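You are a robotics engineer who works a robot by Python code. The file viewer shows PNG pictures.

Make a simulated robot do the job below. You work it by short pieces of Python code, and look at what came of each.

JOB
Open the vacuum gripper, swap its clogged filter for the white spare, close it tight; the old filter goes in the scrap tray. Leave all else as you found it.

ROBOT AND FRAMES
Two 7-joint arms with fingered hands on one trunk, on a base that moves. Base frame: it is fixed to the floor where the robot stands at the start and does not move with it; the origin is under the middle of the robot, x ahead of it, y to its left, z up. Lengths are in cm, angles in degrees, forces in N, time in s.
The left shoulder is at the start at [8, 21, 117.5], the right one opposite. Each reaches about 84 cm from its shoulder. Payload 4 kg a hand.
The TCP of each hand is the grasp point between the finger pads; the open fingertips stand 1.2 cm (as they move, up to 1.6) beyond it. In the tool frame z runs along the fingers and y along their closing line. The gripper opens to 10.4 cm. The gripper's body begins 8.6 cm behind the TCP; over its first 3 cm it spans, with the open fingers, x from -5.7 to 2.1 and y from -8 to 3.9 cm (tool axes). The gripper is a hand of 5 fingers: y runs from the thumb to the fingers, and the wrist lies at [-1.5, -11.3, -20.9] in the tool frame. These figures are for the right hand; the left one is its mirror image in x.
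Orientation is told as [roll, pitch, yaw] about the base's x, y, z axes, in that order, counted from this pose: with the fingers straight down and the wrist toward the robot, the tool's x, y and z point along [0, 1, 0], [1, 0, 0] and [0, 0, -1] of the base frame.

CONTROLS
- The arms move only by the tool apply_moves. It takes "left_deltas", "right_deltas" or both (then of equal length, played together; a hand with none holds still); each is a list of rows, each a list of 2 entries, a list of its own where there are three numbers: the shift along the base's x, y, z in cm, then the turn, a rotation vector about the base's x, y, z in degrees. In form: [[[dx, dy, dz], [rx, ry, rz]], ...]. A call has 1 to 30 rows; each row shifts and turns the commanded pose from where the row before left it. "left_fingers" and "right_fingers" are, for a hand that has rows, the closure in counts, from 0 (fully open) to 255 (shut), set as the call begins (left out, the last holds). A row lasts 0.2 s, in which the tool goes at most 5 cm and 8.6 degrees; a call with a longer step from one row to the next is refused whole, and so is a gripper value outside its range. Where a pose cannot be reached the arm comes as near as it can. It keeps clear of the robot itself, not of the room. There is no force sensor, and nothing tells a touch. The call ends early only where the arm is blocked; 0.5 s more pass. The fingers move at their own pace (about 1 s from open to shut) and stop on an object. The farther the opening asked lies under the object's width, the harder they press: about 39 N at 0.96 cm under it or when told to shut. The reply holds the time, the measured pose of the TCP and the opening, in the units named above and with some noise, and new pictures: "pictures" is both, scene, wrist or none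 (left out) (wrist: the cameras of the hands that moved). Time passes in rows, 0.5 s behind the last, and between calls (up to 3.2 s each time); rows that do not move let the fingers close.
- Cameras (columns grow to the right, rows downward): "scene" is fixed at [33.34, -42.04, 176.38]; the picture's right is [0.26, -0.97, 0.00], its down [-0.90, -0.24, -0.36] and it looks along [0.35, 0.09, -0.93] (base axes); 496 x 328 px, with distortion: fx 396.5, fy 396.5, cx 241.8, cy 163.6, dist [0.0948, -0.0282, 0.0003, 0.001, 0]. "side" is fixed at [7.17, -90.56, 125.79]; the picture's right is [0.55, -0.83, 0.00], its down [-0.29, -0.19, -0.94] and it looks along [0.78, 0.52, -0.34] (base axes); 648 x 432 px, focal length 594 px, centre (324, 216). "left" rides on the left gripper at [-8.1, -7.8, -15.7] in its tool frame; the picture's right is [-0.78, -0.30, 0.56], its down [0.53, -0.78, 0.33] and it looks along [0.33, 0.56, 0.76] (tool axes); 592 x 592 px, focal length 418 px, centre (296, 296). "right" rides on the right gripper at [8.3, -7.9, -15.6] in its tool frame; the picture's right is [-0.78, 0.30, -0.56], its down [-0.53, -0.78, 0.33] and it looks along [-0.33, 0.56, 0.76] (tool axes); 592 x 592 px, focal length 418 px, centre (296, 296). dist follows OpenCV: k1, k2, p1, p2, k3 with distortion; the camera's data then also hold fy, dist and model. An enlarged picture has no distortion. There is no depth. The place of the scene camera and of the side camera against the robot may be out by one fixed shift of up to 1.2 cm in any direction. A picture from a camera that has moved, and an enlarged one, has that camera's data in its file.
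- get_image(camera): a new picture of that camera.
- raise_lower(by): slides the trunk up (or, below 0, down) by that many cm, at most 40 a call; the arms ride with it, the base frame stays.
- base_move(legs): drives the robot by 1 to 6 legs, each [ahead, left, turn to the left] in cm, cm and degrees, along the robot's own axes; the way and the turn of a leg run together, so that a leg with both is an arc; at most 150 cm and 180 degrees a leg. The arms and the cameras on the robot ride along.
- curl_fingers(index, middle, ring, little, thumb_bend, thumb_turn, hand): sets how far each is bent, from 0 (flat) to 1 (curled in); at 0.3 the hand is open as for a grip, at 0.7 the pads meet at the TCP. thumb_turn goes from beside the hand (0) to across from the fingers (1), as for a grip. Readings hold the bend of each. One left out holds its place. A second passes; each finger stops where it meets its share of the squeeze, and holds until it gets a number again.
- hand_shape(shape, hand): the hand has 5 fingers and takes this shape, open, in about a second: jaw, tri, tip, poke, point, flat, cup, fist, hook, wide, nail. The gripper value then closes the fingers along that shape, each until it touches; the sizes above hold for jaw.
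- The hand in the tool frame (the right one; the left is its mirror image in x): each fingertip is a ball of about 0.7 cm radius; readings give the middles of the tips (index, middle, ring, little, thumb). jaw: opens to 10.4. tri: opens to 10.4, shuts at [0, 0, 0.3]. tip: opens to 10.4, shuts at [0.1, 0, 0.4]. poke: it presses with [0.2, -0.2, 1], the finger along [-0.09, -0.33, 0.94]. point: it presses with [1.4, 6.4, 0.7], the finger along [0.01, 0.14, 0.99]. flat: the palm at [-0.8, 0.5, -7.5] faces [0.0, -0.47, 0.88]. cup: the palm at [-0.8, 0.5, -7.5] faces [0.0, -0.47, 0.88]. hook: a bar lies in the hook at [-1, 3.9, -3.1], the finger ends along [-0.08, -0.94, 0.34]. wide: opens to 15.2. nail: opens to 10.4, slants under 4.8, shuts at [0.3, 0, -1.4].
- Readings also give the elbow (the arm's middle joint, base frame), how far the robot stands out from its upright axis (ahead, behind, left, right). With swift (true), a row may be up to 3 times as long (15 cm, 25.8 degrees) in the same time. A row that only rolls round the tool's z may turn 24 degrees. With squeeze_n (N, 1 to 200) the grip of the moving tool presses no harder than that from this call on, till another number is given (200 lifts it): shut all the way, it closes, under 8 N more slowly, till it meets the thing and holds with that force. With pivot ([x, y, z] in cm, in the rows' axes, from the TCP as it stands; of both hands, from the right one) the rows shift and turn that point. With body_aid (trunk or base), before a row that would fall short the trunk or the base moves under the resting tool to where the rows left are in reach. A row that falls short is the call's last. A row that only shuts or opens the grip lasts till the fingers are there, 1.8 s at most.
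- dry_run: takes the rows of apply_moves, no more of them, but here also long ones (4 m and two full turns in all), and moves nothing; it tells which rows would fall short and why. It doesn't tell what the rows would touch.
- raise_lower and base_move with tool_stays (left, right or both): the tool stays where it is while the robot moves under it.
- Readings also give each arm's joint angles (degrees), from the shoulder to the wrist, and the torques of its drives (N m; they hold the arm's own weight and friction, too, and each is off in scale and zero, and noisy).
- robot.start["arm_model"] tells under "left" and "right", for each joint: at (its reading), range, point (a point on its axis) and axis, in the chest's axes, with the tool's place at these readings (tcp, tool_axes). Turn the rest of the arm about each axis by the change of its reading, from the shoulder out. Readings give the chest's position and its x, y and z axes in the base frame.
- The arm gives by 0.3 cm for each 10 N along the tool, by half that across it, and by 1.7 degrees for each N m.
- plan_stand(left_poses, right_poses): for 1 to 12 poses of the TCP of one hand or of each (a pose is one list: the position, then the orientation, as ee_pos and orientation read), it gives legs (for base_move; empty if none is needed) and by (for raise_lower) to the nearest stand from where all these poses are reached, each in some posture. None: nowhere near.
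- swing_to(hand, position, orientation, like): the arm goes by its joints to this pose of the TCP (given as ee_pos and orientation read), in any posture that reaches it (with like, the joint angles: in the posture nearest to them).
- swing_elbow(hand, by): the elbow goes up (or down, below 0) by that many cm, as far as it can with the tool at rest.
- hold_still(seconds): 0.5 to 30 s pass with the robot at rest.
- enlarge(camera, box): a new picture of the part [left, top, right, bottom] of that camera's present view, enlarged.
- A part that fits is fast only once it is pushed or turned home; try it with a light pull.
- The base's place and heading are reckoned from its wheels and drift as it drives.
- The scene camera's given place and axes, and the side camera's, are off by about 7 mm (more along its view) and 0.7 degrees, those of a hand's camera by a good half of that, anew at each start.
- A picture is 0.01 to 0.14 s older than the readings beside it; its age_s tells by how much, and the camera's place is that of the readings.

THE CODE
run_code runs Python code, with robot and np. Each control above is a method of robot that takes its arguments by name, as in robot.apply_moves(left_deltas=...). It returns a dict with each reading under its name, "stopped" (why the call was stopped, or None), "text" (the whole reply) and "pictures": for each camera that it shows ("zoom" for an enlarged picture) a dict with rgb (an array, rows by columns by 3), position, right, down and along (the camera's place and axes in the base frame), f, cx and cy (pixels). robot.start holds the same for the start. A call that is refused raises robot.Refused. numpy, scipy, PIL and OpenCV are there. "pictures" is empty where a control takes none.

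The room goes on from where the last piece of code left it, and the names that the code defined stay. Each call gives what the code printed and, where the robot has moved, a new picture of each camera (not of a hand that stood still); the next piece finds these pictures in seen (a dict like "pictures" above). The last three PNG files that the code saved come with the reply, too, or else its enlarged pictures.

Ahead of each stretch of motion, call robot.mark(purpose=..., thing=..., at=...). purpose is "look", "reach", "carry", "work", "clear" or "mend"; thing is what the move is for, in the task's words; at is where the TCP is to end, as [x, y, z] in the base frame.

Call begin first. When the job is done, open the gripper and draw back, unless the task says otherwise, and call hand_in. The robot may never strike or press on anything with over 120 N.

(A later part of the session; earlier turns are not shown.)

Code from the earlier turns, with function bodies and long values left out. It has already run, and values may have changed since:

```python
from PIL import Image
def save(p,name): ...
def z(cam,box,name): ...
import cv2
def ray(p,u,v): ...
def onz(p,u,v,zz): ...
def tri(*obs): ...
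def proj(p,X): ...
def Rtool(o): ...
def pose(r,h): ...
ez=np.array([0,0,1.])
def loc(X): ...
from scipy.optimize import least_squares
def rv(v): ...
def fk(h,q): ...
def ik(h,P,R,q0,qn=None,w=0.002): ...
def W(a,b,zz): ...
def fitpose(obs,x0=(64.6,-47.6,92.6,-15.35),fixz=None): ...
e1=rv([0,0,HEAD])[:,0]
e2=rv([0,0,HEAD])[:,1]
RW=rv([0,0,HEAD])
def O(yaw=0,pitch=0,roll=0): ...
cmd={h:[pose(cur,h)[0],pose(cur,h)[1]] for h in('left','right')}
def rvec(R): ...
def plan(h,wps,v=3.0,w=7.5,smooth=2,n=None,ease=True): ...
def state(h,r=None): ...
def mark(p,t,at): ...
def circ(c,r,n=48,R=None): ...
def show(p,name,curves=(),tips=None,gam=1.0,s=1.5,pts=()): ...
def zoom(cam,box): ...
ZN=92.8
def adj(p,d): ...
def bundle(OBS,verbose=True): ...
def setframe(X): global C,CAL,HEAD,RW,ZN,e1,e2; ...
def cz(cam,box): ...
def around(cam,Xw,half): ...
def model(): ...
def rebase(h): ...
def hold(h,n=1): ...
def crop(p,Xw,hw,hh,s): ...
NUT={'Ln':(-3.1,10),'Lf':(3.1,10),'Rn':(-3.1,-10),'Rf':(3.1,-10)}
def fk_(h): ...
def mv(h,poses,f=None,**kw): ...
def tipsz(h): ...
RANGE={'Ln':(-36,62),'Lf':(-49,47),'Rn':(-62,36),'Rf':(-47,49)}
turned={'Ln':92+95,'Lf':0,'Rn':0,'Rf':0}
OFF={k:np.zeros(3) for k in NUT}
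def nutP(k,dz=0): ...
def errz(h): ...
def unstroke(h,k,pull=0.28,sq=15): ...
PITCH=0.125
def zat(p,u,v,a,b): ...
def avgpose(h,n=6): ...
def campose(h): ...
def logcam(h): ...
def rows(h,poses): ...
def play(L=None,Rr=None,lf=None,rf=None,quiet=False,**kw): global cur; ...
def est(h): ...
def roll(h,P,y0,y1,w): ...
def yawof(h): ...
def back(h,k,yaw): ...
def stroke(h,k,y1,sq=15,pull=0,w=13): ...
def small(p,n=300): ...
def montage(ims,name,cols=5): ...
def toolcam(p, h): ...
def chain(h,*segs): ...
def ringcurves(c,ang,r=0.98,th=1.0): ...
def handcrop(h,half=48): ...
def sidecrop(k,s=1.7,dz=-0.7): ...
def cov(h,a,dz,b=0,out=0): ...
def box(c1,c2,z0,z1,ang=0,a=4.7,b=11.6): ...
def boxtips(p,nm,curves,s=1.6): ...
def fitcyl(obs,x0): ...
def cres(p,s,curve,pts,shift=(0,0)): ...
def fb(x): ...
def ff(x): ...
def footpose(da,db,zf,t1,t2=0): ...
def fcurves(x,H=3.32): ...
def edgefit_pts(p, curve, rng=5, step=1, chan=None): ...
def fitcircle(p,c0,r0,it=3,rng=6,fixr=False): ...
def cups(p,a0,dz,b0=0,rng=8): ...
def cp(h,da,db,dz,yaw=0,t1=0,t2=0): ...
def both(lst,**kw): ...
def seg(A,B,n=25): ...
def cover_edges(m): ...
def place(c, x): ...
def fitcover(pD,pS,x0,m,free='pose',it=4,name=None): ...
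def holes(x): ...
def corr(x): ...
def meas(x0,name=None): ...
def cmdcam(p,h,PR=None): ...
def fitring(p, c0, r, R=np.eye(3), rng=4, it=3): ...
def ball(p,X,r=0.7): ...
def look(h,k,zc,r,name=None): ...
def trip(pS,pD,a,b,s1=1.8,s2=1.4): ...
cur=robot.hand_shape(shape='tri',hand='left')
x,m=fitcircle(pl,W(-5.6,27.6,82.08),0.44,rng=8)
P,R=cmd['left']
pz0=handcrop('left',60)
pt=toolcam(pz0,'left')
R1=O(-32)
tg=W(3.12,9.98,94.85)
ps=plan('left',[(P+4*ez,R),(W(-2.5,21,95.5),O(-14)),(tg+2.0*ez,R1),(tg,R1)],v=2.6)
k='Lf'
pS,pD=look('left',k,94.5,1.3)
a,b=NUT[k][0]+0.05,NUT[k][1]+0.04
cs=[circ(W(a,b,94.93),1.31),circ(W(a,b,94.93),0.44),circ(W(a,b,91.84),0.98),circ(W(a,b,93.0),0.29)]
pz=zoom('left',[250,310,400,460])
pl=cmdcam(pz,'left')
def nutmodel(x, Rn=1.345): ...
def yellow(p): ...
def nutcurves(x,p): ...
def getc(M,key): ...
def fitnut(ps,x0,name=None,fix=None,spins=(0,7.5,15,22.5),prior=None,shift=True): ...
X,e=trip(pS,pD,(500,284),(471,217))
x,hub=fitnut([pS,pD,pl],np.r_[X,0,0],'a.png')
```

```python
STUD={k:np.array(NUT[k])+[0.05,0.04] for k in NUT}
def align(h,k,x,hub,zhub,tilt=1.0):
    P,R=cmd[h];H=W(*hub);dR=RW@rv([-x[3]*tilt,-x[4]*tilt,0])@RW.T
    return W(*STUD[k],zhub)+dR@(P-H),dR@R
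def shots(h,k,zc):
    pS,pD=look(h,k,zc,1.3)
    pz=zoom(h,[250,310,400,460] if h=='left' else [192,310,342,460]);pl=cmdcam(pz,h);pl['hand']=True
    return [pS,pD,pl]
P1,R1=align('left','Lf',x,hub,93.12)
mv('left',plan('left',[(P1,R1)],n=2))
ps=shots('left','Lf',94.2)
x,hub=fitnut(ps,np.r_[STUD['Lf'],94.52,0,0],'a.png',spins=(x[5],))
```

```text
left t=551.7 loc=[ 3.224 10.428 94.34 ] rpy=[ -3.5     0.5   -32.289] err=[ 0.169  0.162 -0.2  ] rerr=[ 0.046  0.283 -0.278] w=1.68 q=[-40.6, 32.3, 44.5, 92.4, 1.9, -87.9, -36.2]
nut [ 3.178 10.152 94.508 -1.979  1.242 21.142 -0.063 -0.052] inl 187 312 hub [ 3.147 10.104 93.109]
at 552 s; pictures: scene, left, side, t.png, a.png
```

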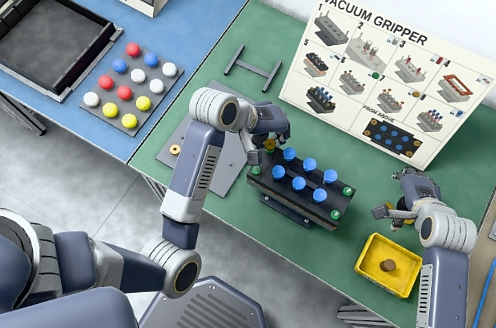

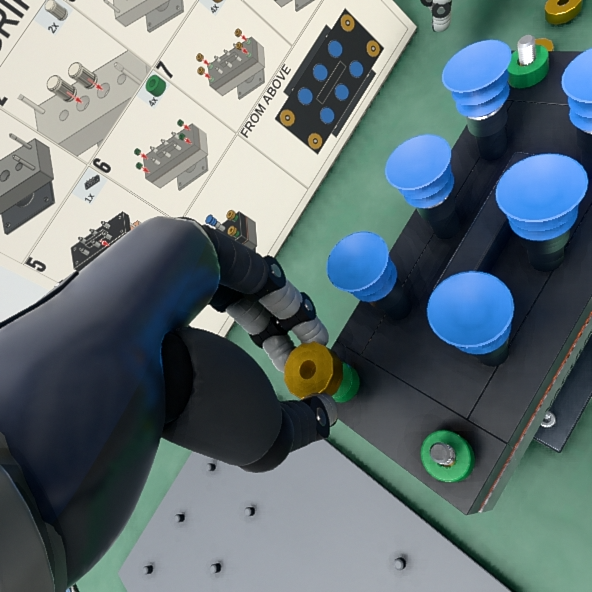

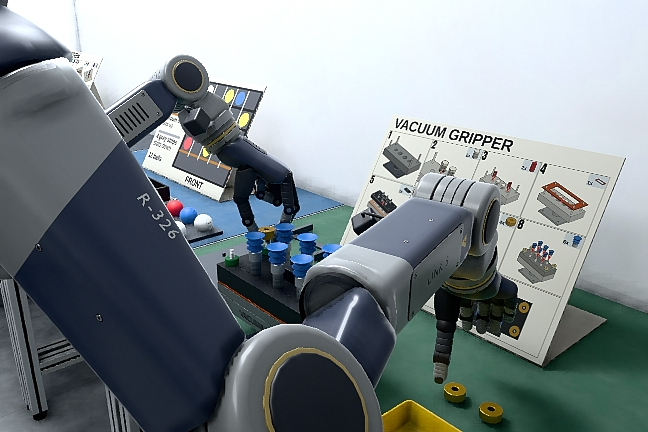

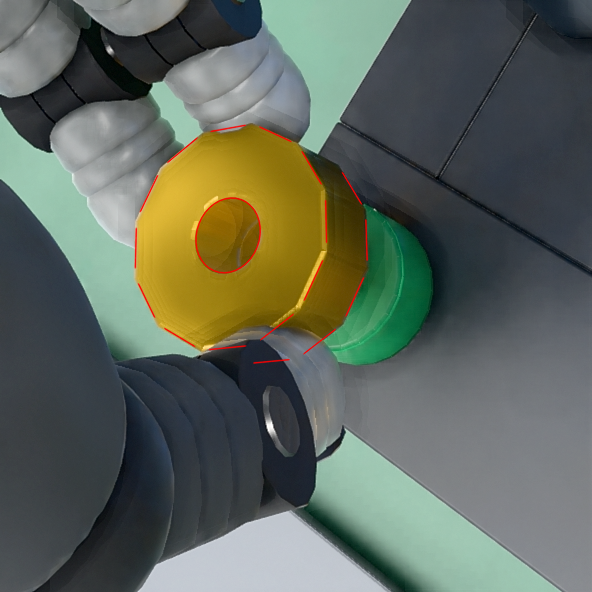

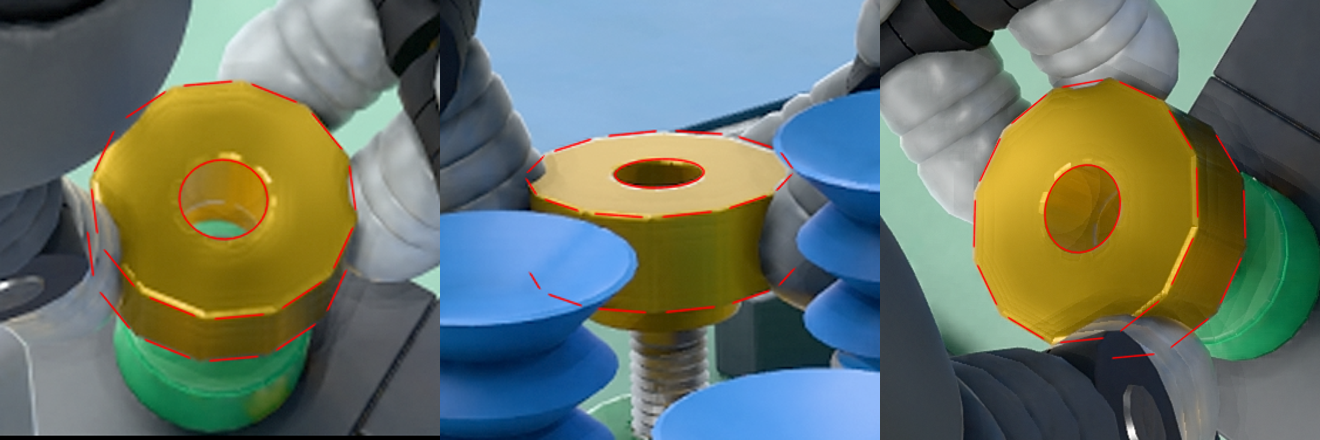

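```python
P1,R1=align('left','Lf',x,hub,93.0,tilt=0.7)
mark('work','nut',P1-0.75*ez)
mv('left',[(P1-z*ez,R1) for z in (0,0.25,0.55,0.78)]);print(tipsz('left'))
ps=shots('left','Lf',93.5)
x,hub=fitnut(ps,np.r_[STUD['Lf'],93.68,0,0],'a.png',spins=(x[5],))
```

```text
left t=553.0 loc=[ 3.18  10.209 93.54 ] rpy=[ -1.9     0.2   -31.989] err=[ 0.141  0.04  -0.11 ] rerr=[-0.139  0.055  0.015] w=1.68 q=[-41.6, 30.5, 44.2, 92.6, 1.6, -85.4, -35.9]
[-0.93  1.67  0.41  0.96  1.39  0.36  0.15 -1.7   0.3 ]
nut [ 3.171 10.016 93.617  0.114 -0.525 21.439 -0.07  -0.042] inl 168 272 hub [ 3.184 10.018 92.217]
at 553 s; pictures: scene, left, side, t.png, a.png
```

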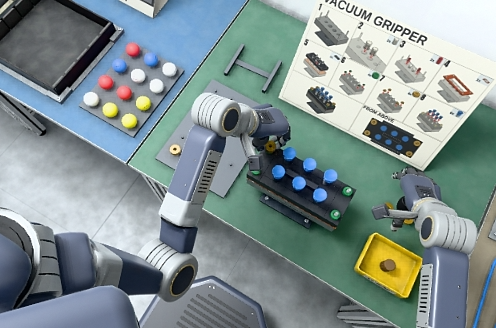

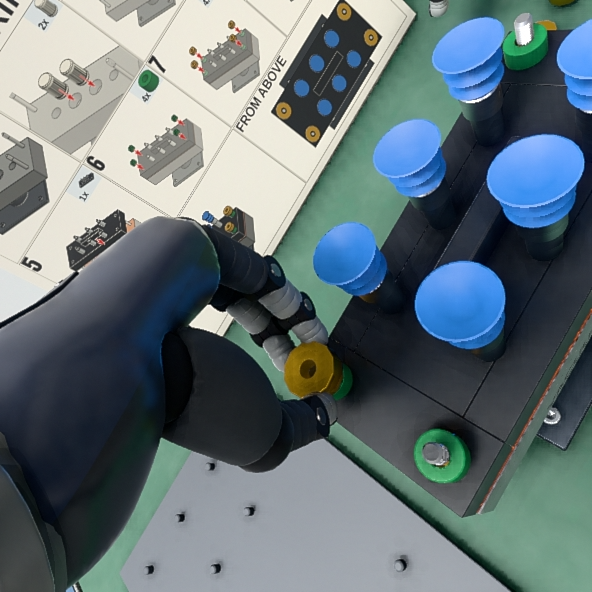

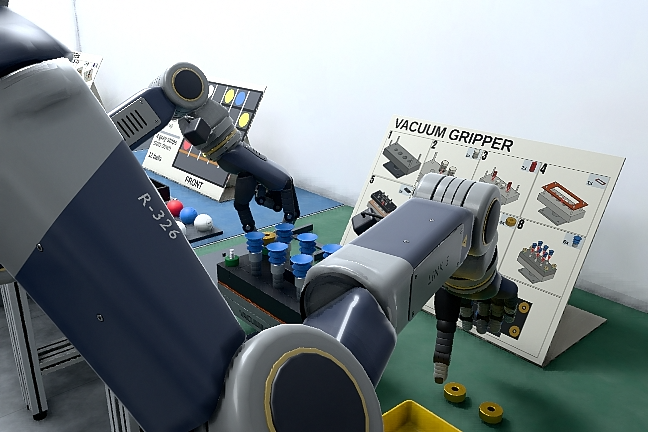

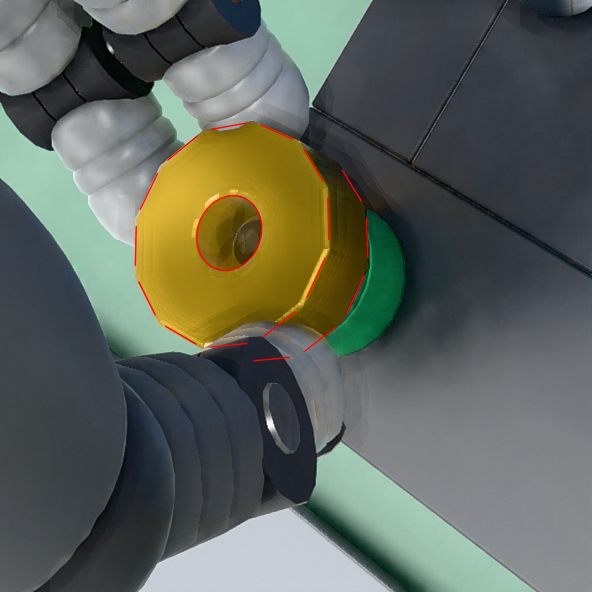

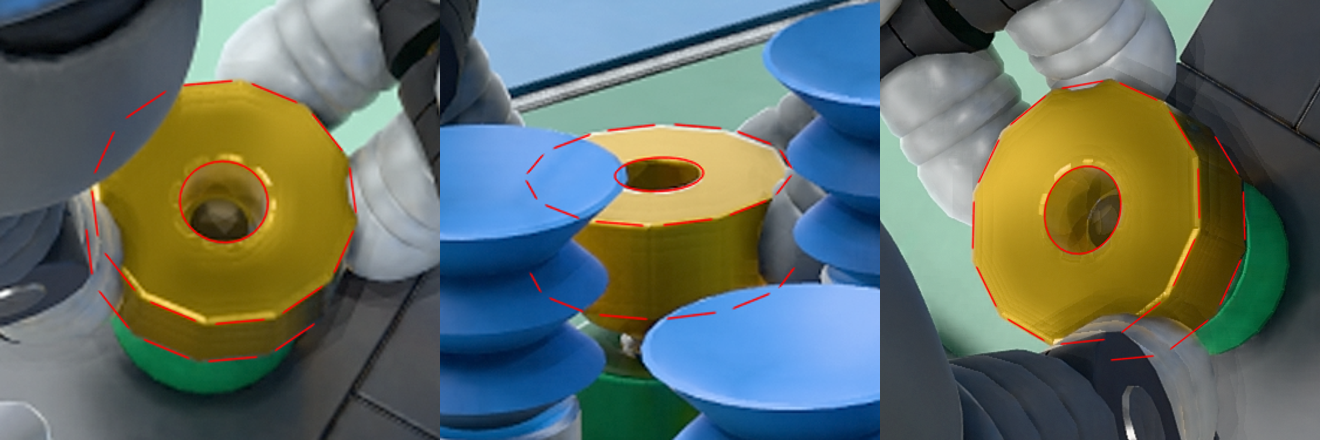

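```python
P,R=cmd['left'];print(loc(P))
P2=W(*NUT['Lf'],loc(P)[2]-0.12)+0.0*e2
mv('left',plan('left',[(P2,O(-49))],w=6,ease=False));print(tipsz('left'))
ps=shots('left','Lf',93.5)
x,hub=fitnut(ps,np.r_[STUD['Lf'],93.55,0,0],'a.png',spins=(x[5]-17,x[5]-10))
```

```text
[ 3.039 10.169 93.65 ]
left t=554.0 loc=[ 3.223 10.168 93.52 ] rpy=[  0.1     0.    -48.889] err=[ 0.126  0.171 -0.01 ] rerr=[ 0.063 -0.071  0.113] w=1.61 q=[-36.4, 33.5, 42.7, 88.1, 7.7, -91.1, -53.6]
[-0.93  1.67  0.41  0.9   1.34  0.3   0.15 -1.7   0.3 ]
nut [ 3.176 10.017 93.605  0.175 -0.278  7.07  -0.032  0.01 ] inl 136 220 hub [ 3.183 10.021 92.205]
at 554 s; pictures: scene, left, side, t.png, a.png
```

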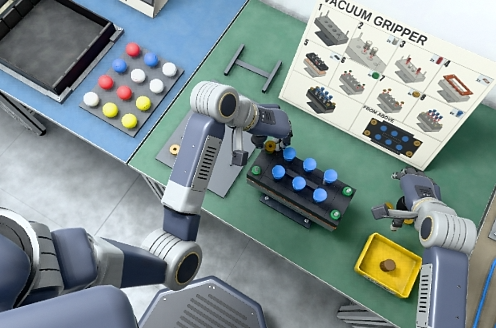

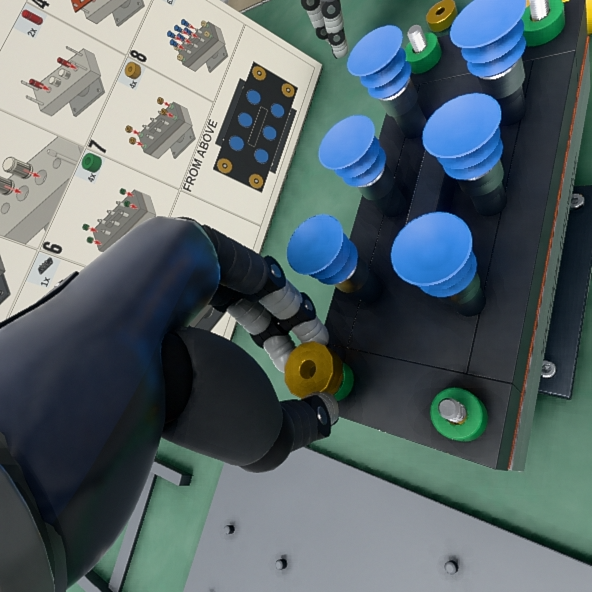

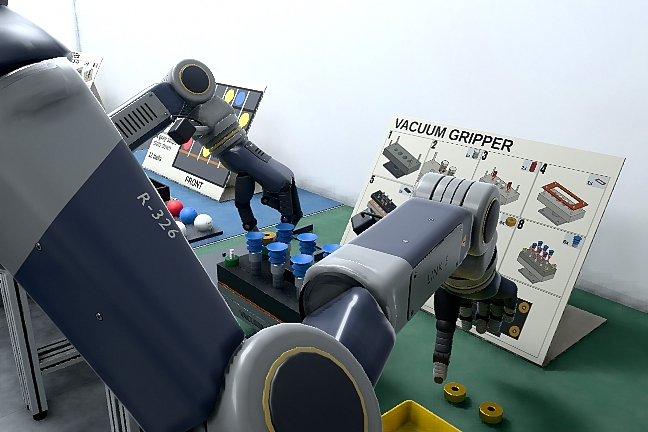

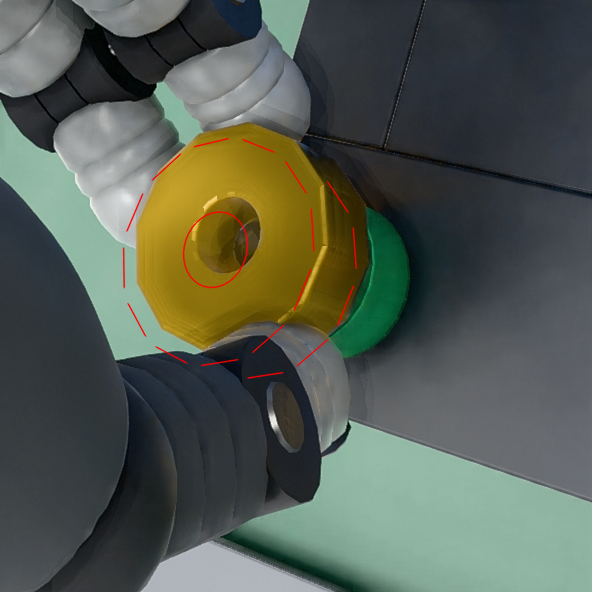

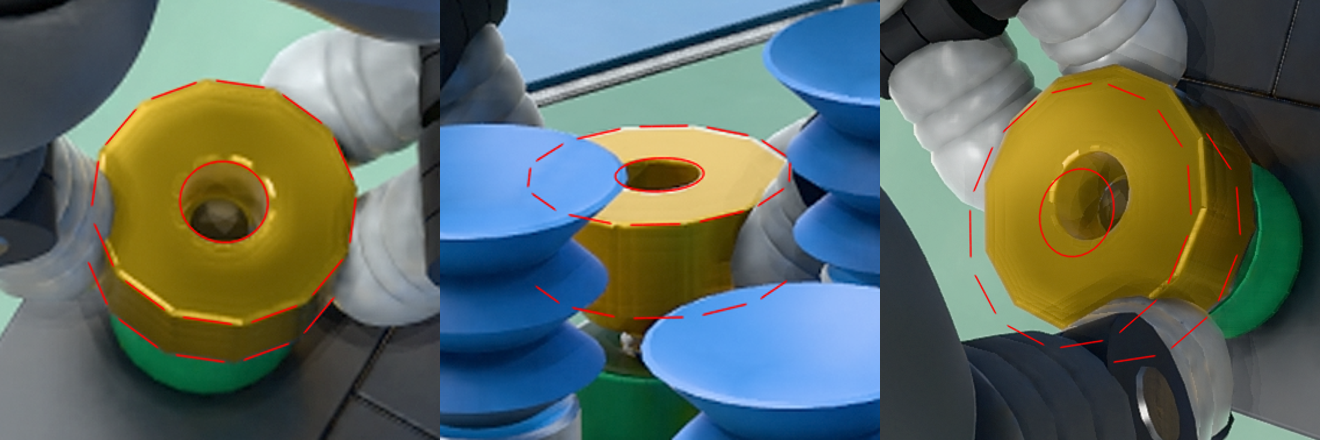

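```python
turned['Lf']=1050;OFF['Lf']=np.array([0,-0.08,0])
def gauge(h,k,name=None,z=None):
    z=z or ZN+turned[k]/360*PITCH
    ps=list(look(h,k,z,1.3))
    x,hub=fitnut(ps,np.r_[STUD[k]+[0.02,-0.02],z,0,0],name,shift=False,prior=(np.r_[STUD[k],z,0,0],np.array([0,0,0,2,2])))
    return x
mark('work','nut',nutP('Lf'))
for i in range(4):
    back('left','Lf',47);stroke('left','Lf',-49,sq=15)
    x=gauge('left','Lf','a.png');print('   expect',ZN+turned['Lf']/360*PITCH,cur['left_joint torques'],state('left'))
```

```text
Lf 954 t 560.0 err [-0.06  0.13 -0.05] w 1.77 [-0.91  1.43  0.4   0.87  1.49  0.38 -0.08 -1.82  0.28]
nut [ 3.174 10.016 93.576  0.071 -0.147  6.761  0.     0.   ] inl 125 183 hub [ 3.178 10.017 92.176]
   expect 93.57578396615648 [-0.07, 18.14, -2.26, 4.32, 0.65, 1.04, 0.08] left t=560.0 loc=[ 3.039 10.045 93.41 ] rpy=[  0.1     0.1   -49.089] err=[-0.06  0.13 -0.05] rerr=[ 0.145 -0.013 -0.088] w=1.77 q=[-36.6, 33.3, 42.6, 88.0, 7.7, -91.0, -53.6]
Lf 858 t 566.2 err [-0.075  0.032 -0.03 ] w 1.81 [-0.9   1.43  0.39  0.91  1.42  0.41 -0.09 -1.85  0.31]
nut [ 3.177 10.015 93.54   0.19  -0.036 29.428  0.     0.   ] inl 120 180 hub [ 3.178 10.019 92.14 ]
   expect 93.54245133523928 [1.52, 17.88, -1.84, 4.3, 0.24, 1.4, -0.09] left t=566.2 loc=[ 3.024  9.948 93.43 ] rpy=[  0.1     0.2   -49.189] err=[-0.075  0.032 -0.03 ] rerr=[ 0.221  0.052 -0.188] w=1.81 q=[-37.2, 33.5, 43.5, 87.9, 7.3, -91.1, -53.9]
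Lf 762 t 572.4 err [-0.079  0.083 -0.14 ] w 1.7 [-0.92  1.38  0.34  0.97  1.53  0.28 -0.21 -1.72  0.4 ]
nut [ 3.177 10.012 93.507  0.196  0.014 23.345  0.     0.   ] inl 123 175 hub [ 3.176 10.017 92.107]
   expect 93.50911870432206 [0.67, 17.06, -1.99, 4.55, 0.23, 1.22, -0.06] left t=572.4 loc=[ 3.02   9.998 93.25 ] rpy=[ -0.1     0.1   -49.089] err=[-0.079  0.083 -0.14 ] rerr=[ 0.014  0.138 -0.087] w=1.7 q=[-37.6, 33.7, 44.3, 88.0, 7.1, -91.2, -54.3]
Lf 666 t 578.7 err [-0.057  0.006 -0.11 ] w 1.58 [-0.97  1.37  0.32  0.93  1.48  0.35 -0.24 -1.8   0.3 ]
nut [ 3.177 10.017 93.473  0.166 -0.058 19.495  0.     0.   ] inl 110 172 hub [ 3.178 10.021 92.073]
   expect 93.47578607340486 [1.42, 17.66, -1.98, 4.24, 0.26, 1.33, -0.1] left t=578.7 loc=[ 3.042  9.921 93.28 ] rpy=[  0.1     0.    -49.589] err=[-0.057  0.006 -0.11 ] rerr=[ 0.069 -0.079 -0.587] w=1.58 q=[-37.6, 33.7, 44.3, 87.9, 7.2, -91.1, -54.7]
at 579 s; pictures: scene, side, t.png, a.png
```

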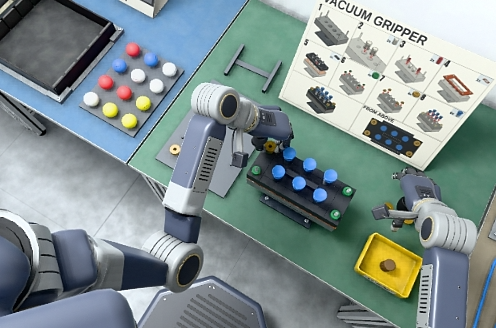

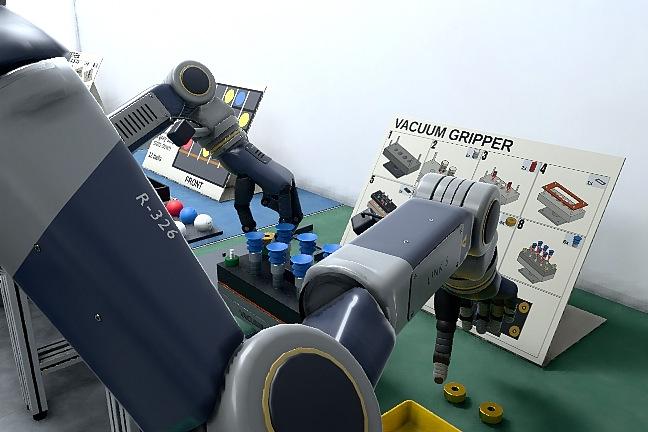

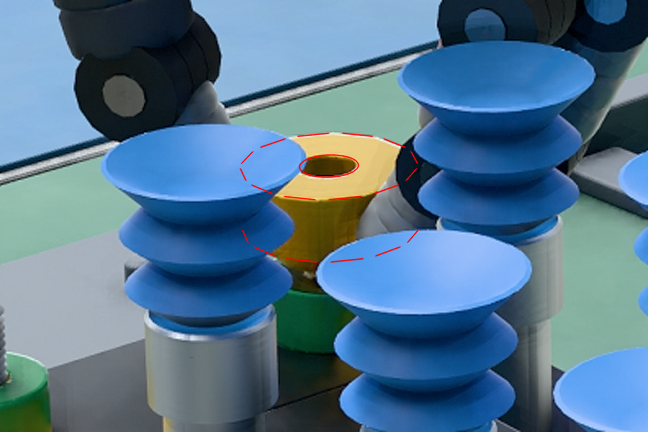

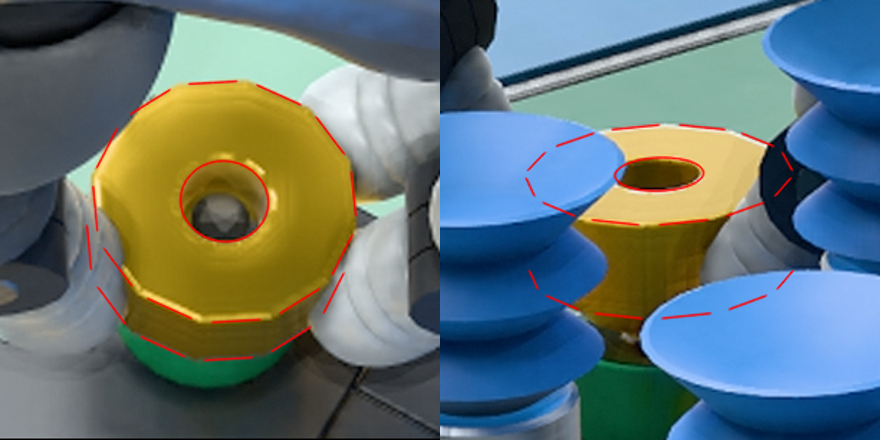

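```python
zprev=x[2];HIST={'Lf':[(x[2],x[5])]}
def run(h,k,n,sq=15,name='a.png'):
    global x
    a,b=RANGE[k]
    for i in range(n):
        zp=HIST[k][-1][0]
        back(h,k,b);stroke(h,k,a,sq=sq)
        x=gauge(h,k,name);HIST[k].append((x[2],x[5]))
        print('   dz',round(x[2]-zp,3),'tq',cur[h+'_joint torques'][4:],'yawerr',round(float(rvec(pose(cur,h)[1]@cmd[h][1].T)[2]),2))
        turned[k]=(x[2]-ZN)/PITCH*360
        if x[2]-zp>-0.022: break
run('left','Lf',6)
```

```text
Lf 570 t 584.7 err [-0.092 -0.055 -0.04 ] w 1.75 [-0.98  1.3   0.38  0.99  1.44  0.3  -0.21 -1.72  0.25]
nut [ 3.178 10.016 93.439  0.054 -0.181 18.432  0.     0.   ] inl 114 165 hub [ 3.182 10.017 92.039]
   dz -0.034 tq [0.21, 1.93, -0.2] yawerr -0.09
Lf 464 t 590.4 err [-0.132 -0.025 -0.12 ] w 1.7 [-0.91  1.38  0.39  0.85  1.44  0.33 -0.08 -1.83  0.42]
nut [ 3.177 10.011 93.412  0.196  0.016 23.46   0.     0.   ] inl 118 176 hub [ 3.177 10.015 92.012]
   dz -0.027 tq [0.45, 1.24, -0.04] yawerr -0.39
Lf 386 t 596.5 err [-0.029  0.055 -0.14 ] w 1.86 [-0.78  1.43  0.45  0.89  1.58  0.42 -0.21 -1.71  0.31]
nut [ 3.177 10.012 93.378  0.112 -0.062 20.76   0.     0.   ] inl 112 184 hub [ 3.178 10.015 91.978]
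   dz -0.034 tq [0.46, 1.15, -0.05] yawerr -0.19
Lf 288 t 602.4 err [-0.138 -0.151 -0.02 ] w 1.82 [-0.92  1.38  0.44  0.94  1.61  0.31 -0.17 -1.74  0.28]
nut [ 3.176 10.013 93.348  0.169 -0.092 -8.021  0.     0.   ] inl 120 178 hub [ 3.178 10.017 91.948]
   dz -0.03 tq [0.3, 1.2, -0.05] yawerr -0.19
Lf 201 t 608.7 err [-0.203  0.007 -0.21 ] w 1.75 [-0.88  1.24  0.38  0.88  1.59  0.3  -0.22 -1.78  0.27]
nut [ 3.173 10.015 93.32   0.171  0.053 19.198  0.     0.   ] inl 116 172 hub [ 3.172 10.019 91.92 ]
   dz -0.028 tq [0.23, 1.64, -0.16] yawerr -0.19
Lf 121 t 614.8 err [-0.134 -0.015 -0.25 ] w 1.9 [-0.85  1.42  0.29  0.93  1.59  0.27 -0.17 -1.69  0.24]
nut [ 3.173 10.018 93.287  0.173  0.061 18.564  0.     0.   ] inl 108 177 hub [ 3.172 10.022 91.887]
   dz -0.033 tq [0.52, 1.6, -0.08] yawerr -0.29
at 615 s; pictures: scene, left, side, t.png, a.png
```

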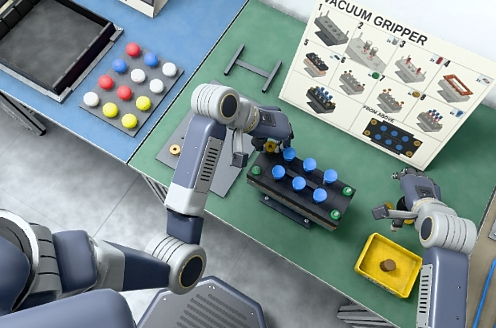

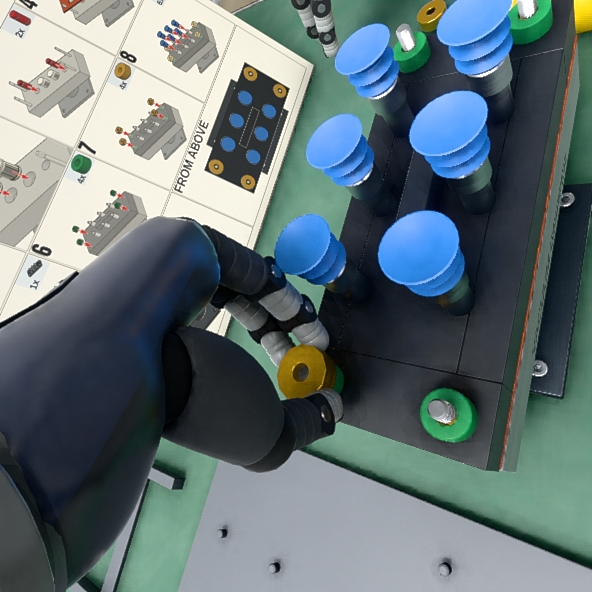

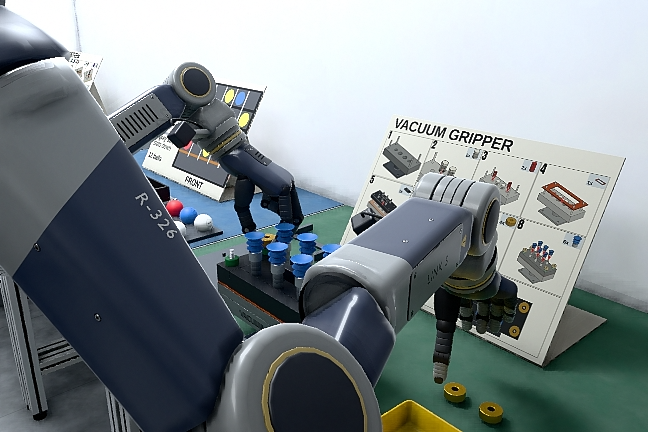

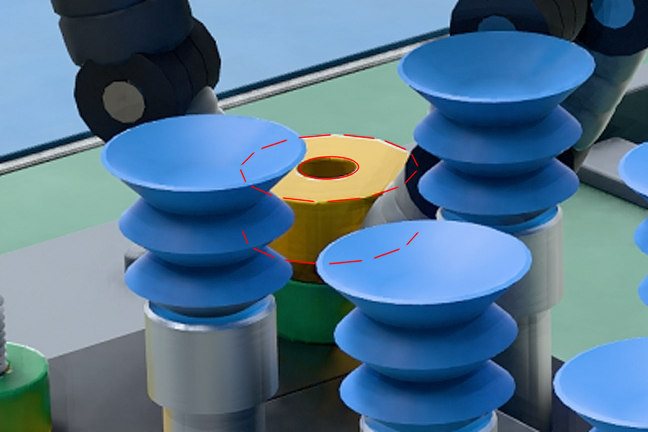

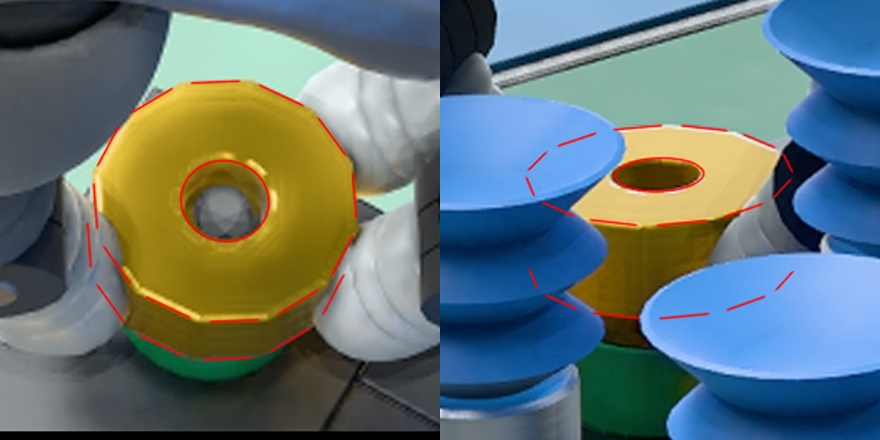

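```python
BIAS={'left':np.array([-0.14,-0.04,-0.19]),'right':np.zeros(3)}
CEN={k:np.array([0.07,0.02,0]) for k in NUT}
def run(h,k,n,sq=15,name='a.png',thr=0.022):
    global x
    a,b=RANGE[k]
    for i in range(n):
        zp=HIST[k][-1][0];OFF[k]=CEN[k]-BIAS[h]
        back(h,k,b);e0=RW.T@(pose(cur,h)[0]-cmd[h][0]);stroke(h,k,a,sq=sq)
        e=RW.T@(pose(cur,h)[0]-cmd[h][0]);BIAS[h]=0.5*BIAS[h]+0.25*(e+e0)
        x=gauge(h,k,name);HIST[k].append((x[2],x[5]))
        print('   dz',round(x[2]-zp,3),'tq',cur[h+'_joint torques'][4:],'yawerr',round(float(rvec(pose(cur,h)[1]@cmd[h][1].T)[2]),2),'e0',e0)
        turned[k]=(x[2]-ZN)/PITCH*360
        if x[2]-zp>-thr: break
run('left','Lf',3,sq=20)
```

```text
Lf 26 t 620.8 err [-0.353 -0.314 -0.13 ] w 1.59 [-0.97  1.18  0.38  0.88  1.42  0.33 -0.14 -1.92  0.3 ]
nut [ 3.174 10.02  93.255  0.174  0.021 23.712  0.     0.   ] inl 101 165 hub [ 3.173 10.025 91.855]
   dz -0.032 tq [-0.47, 2.19, -0.43] yawerr -0.39 e0 [-0.026  0.004 -0.12 ]
Lf -66 t 626.8 err [-0.093 -0.315  0.   ] w 1.39 [-0.99  1.21  0.36  0.82  1.26  0.46 -0.2  -1.89  0.25]
nut [ 3.173 10.022 93.22   0.167 -0.066 20.79   0.     0.   ] inl 108 165 hub [ 3.175 10.026 91.82 ]
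   dz -0.035 tq [-0.26, 1.82, -0.26] yawerr -0.69 e0 [ 0.017 -0.15   0.   ]
Lf -166 t 633.1 err [ 0.074 -0.321 -0.09 ] w 1.31 [-0.75  1.19  0.49  0.86  1.2   0.44 -0.26 -1.98  0.32]
nut [ 3.175 10.021 93.191  0.08  -0.123 20.741  0.     0.   ] inl 109 169 hub [ 3.178 10.023 91.791]
   dz -0.029 tq [-0.82, 0.62, -0.25] yawerr -0.19 e0 [ 0.031 -0.053 -0.05 ]
at 633 s; pictures: scene, left, side, t.png, a.png
```

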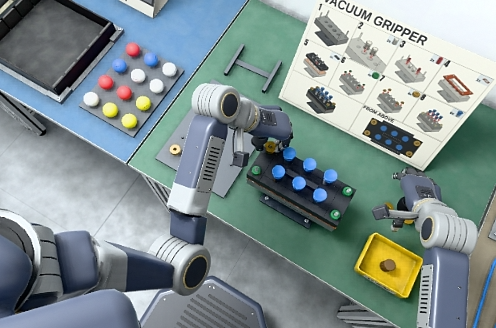

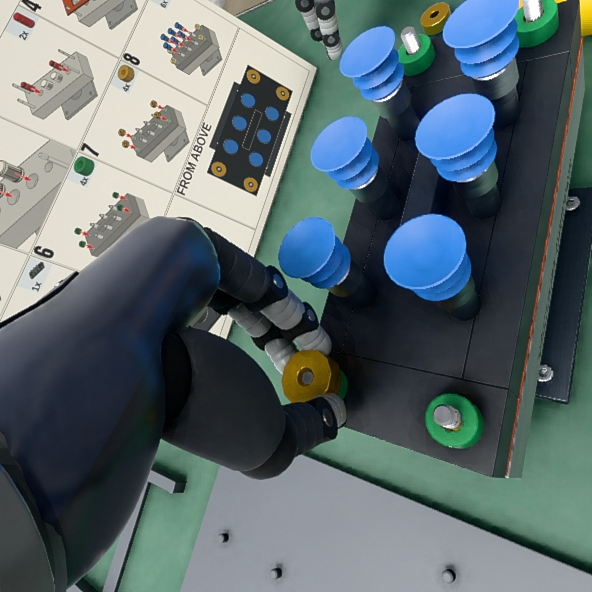

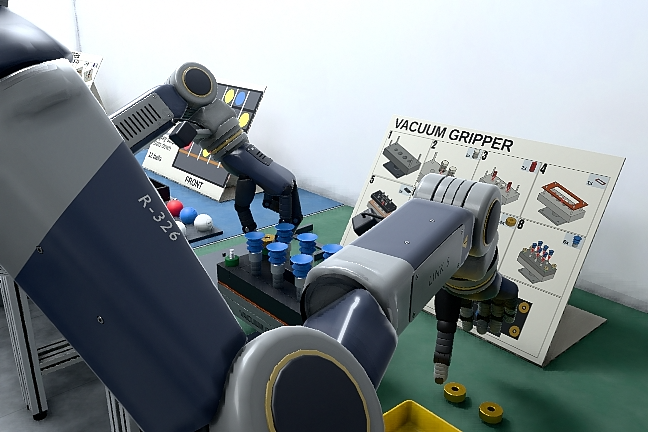

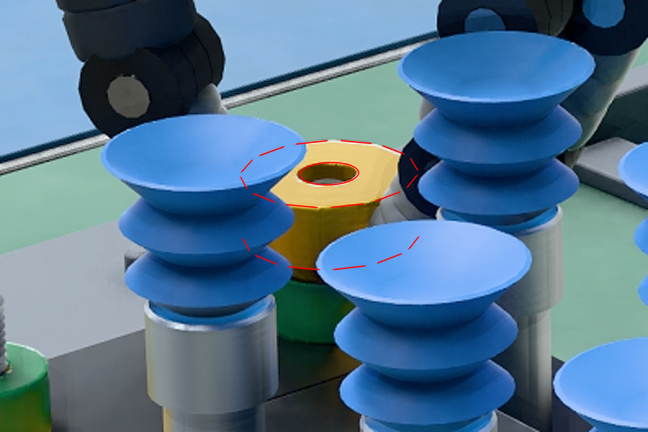

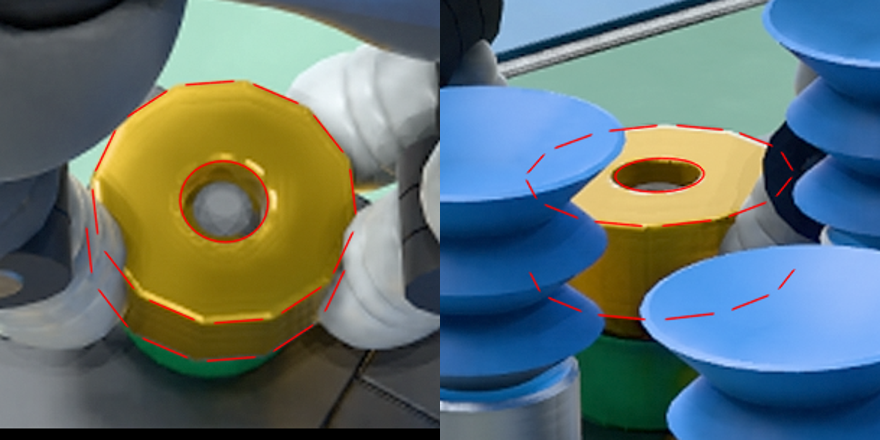

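```python
BIAS={'left':np.array([0.02,0.0,-0.05]),'right':np.zeros(3)}
CEN={k:np.array([0.03,0.0,0]) for k in NUT}
def run(h,k,n,sq=15,name='a.png',thr=0.022):
    global x
    a,b=RANGE[k]
    for i in range(n):
        zp=HIST[k][-1][0];OFF[k]=CEN[k]-BIAS[h]
        back(h,k,b);e0=RW.T@(pose(cur,h)[0]-cmd[h][0]);stroke(h,k,a,sq=sq)
        BIAS[h]=0.7*BIAS[h]+0.3*e0
        x=gauge(h,k,name);HIST[k].append((x[2],x[5]))
        print('   dz',round(x[2]-zp,3),'tq',cur[h+'_joint torques'][4:],'yawerr',round(float(rvec(pose(cur,h)[1]@cmd[h][1].T)[2]),2),'e0',e0)
        turned[k]=(x[2]-ZN)/PITCH*360
        if x[2]-zp>-thr: break
run('left','Lf',2,sq=20)
```

```text
Lf -251 t 639.2 err [-0.199  0.029 -0.16 ] w 1.67 [-1.06  1.41  0.36  0.88  1.46  0.41 -0.3  -1.72  0.29]
nut [ 3.173 10.022 93.161  0.184 -0.002 21.572  0.     0.   ] inl 114 172 hub [ 3.173 10.026 91.761]
   dz -0.029 tq [0.37, 1.14, -0.12] yawerr -0.39 e0 [ 0.116  0.054 -0.15 ]
Lf -336 t 645.2 err [ 0.231  0.127 -0.09 ] w 1.52 [-1.01  1.42  0.44  0.89  1.26  0.28 -0.18 -1.82  0.31]
nut [ 3.174 10.019 93.149  0.164  0.089  2.906  0.     0.   ] inl 119 180 hub [ 3.171 10.023 91.749]
   dz -0.013 tq [1.18, 0.05, -0.05] yawerr 0.61 e0 [ 0.135  0.1   -0.22 ]
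at 645 s; pictures: scene, left, side, t.png, a.png
```

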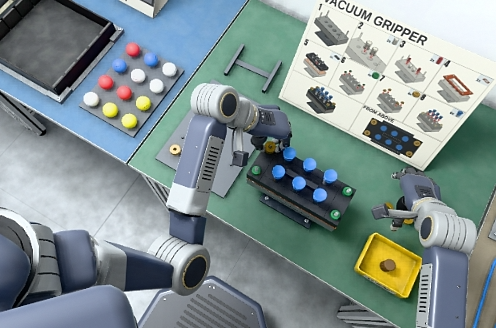

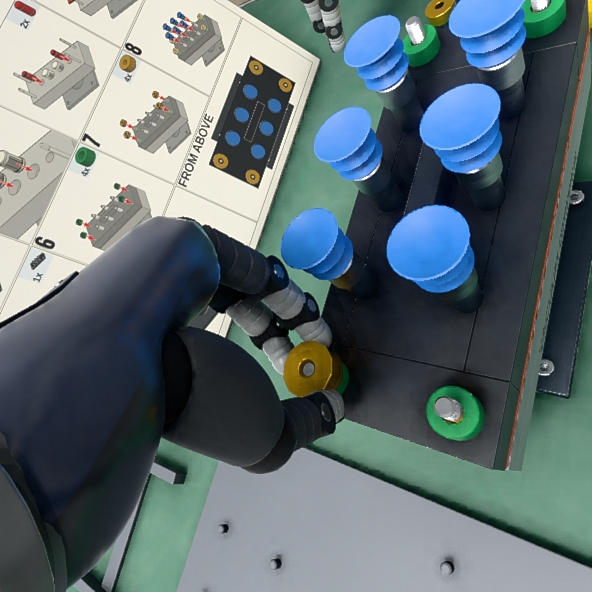

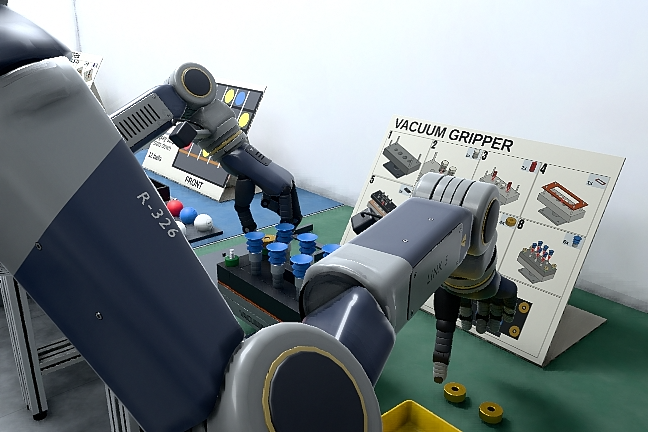

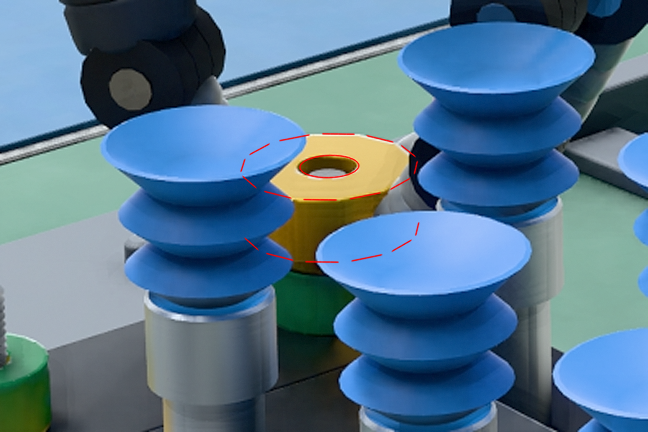

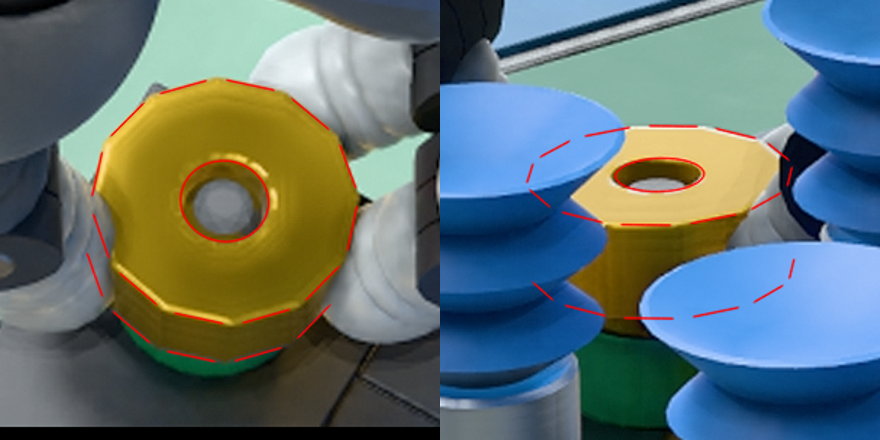

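```python
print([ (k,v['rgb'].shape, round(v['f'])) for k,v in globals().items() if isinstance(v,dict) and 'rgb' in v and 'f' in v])
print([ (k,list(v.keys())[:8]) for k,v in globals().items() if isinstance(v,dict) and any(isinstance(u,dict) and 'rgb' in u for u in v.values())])
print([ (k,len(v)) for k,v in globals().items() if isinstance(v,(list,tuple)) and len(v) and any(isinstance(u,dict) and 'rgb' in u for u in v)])
import os;print(os.listdir('.'))
```

```text
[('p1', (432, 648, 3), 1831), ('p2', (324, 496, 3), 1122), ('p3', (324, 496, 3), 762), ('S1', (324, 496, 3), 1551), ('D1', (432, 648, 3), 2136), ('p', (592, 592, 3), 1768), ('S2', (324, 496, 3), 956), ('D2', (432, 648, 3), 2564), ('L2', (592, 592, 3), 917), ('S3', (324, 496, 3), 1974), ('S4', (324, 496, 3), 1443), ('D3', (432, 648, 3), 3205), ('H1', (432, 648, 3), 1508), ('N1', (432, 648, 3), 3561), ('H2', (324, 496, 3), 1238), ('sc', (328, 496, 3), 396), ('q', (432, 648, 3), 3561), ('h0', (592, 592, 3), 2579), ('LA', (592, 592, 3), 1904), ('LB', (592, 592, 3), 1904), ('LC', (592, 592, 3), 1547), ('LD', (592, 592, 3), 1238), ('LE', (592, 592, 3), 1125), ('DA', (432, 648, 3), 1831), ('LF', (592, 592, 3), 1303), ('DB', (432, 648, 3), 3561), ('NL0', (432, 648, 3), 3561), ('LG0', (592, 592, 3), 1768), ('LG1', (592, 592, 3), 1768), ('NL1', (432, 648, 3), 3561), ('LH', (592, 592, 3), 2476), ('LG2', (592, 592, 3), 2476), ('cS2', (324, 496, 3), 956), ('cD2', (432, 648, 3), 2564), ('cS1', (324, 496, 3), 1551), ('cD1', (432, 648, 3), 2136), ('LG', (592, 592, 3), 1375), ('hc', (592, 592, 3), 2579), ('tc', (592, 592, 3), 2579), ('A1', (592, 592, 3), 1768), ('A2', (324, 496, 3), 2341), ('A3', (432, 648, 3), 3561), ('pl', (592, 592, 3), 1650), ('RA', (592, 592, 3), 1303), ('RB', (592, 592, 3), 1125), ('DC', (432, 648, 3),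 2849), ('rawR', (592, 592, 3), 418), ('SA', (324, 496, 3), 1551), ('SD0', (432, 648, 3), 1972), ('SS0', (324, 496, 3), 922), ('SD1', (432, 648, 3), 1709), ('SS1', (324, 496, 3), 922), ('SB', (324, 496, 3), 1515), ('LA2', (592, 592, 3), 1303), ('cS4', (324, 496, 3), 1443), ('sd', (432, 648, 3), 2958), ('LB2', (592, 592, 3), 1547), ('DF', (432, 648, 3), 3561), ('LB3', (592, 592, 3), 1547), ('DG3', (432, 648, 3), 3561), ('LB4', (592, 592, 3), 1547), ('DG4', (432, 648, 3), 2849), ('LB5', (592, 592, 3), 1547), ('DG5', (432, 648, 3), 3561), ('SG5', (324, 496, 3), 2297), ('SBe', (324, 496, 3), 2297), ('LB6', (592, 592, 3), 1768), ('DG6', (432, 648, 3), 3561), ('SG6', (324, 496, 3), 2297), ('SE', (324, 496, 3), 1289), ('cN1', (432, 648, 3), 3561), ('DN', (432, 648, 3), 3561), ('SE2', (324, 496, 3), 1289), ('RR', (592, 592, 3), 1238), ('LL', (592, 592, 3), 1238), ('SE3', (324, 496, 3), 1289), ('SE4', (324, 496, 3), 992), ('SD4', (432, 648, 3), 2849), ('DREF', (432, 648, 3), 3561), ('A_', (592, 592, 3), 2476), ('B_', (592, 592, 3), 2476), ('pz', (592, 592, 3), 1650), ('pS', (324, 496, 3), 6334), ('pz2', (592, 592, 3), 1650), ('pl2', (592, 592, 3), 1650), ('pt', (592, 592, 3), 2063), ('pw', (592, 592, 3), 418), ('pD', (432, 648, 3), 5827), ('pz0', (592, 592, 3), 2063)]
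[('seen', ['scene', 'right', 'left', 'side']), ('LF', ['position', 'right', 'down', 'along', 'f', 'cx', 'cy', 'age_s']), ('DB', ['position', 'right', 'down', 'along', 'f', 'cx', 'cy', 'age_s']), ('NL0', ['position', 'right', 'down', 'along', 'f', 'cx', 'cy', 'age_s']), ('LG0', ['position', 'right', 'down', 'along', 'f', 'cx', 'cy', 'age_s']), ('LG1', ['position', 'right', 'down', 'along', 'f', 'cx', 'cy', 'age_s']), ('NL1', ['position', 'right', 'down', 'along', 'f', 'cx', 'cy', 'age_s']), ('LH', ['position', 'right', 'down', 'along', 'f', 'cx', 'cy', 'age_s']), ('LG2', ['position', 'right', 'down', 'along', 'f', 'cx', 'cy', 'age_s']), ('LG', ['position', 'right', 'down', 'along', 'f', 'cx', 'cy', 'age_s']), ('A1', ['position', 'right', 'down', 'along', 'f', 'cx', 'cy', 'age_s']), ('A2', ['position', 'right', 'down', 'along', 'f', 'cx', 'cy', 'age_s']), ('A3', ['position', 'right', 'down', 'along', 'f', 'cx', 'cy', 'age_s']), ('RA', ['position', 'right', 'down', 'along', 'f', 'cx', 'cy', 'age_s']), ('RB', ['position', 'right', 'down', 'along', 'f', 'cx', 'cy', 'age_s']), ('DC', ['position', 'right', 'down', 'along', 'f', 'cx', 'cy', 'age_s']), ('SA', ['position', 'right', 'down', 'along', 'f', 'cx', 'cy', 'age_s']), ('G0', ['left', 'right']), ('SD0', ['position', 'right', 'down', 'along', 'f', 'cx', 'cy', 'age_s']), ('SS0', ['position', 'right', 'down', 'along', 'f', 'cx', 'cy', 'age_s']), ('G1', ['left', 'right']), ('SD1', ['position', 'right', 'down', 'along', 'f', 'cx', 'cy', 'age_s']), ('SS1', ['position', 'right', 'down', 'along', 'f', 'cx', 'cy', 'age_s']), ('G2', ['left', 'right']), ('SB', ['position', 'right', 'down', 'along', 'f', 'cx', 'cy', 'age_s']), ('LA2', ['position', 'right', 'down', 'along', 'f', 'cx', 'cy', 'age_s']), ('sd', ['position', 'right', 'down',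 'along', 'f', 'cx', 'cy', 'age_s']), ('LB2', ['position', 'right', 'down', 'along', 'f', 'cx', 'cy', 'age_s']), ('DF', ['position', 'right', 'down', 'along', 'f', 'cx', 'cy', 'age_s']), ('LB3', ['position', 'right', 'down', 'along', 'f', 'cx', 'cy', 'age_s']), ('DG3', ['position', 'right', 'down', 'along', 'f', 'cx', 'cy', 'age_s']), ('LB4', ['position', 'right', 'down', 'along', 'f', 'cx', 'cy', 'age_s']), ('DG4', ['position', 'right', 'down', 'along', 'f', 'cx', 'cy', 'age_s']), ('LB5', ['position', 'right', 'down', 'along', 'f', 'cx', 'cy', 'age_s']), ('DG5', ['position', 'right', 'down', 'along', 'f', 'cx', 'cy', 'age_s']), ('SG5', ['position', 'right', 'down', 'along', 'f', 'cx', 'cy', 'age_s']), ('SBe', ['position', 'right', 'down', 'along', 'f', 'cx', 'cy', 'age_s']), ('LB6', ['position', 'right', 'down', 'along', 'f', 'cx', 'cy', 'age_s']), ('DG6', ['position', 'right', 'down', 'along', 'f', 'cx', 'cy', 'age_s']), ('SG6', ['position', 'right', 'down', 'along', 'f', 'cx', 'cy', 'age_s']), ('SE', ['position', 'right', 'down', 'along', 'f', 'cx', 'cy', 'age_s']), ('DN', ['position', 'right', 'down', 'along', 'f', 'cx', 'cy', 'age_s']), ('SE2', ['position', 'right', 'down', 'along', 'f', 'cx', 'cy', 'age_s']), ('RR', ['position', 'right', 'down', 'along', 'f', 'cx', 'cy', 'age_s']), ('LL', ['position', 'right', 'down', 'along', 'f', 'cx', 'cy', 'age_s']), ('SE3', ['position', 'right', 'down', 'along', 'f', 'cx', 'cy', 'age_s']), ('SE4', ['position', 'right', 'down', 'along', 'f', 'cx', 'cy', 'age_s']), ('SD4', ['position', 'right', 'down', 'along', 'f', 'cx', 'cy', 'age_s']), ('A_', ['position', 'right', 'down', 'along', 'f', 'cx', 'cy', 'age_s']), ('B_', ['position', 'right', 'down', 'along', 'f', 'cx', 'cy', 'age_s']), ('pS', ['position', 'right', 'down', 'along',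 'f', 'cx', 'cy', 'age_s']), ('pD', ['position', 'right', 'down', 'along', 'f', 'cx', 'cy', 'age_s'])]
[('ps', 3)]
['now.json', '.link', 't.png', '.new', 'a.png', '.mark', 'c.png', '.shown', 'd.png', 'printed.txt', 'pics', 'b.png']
at 645 s; pictures: none, as the robot has not moved
```

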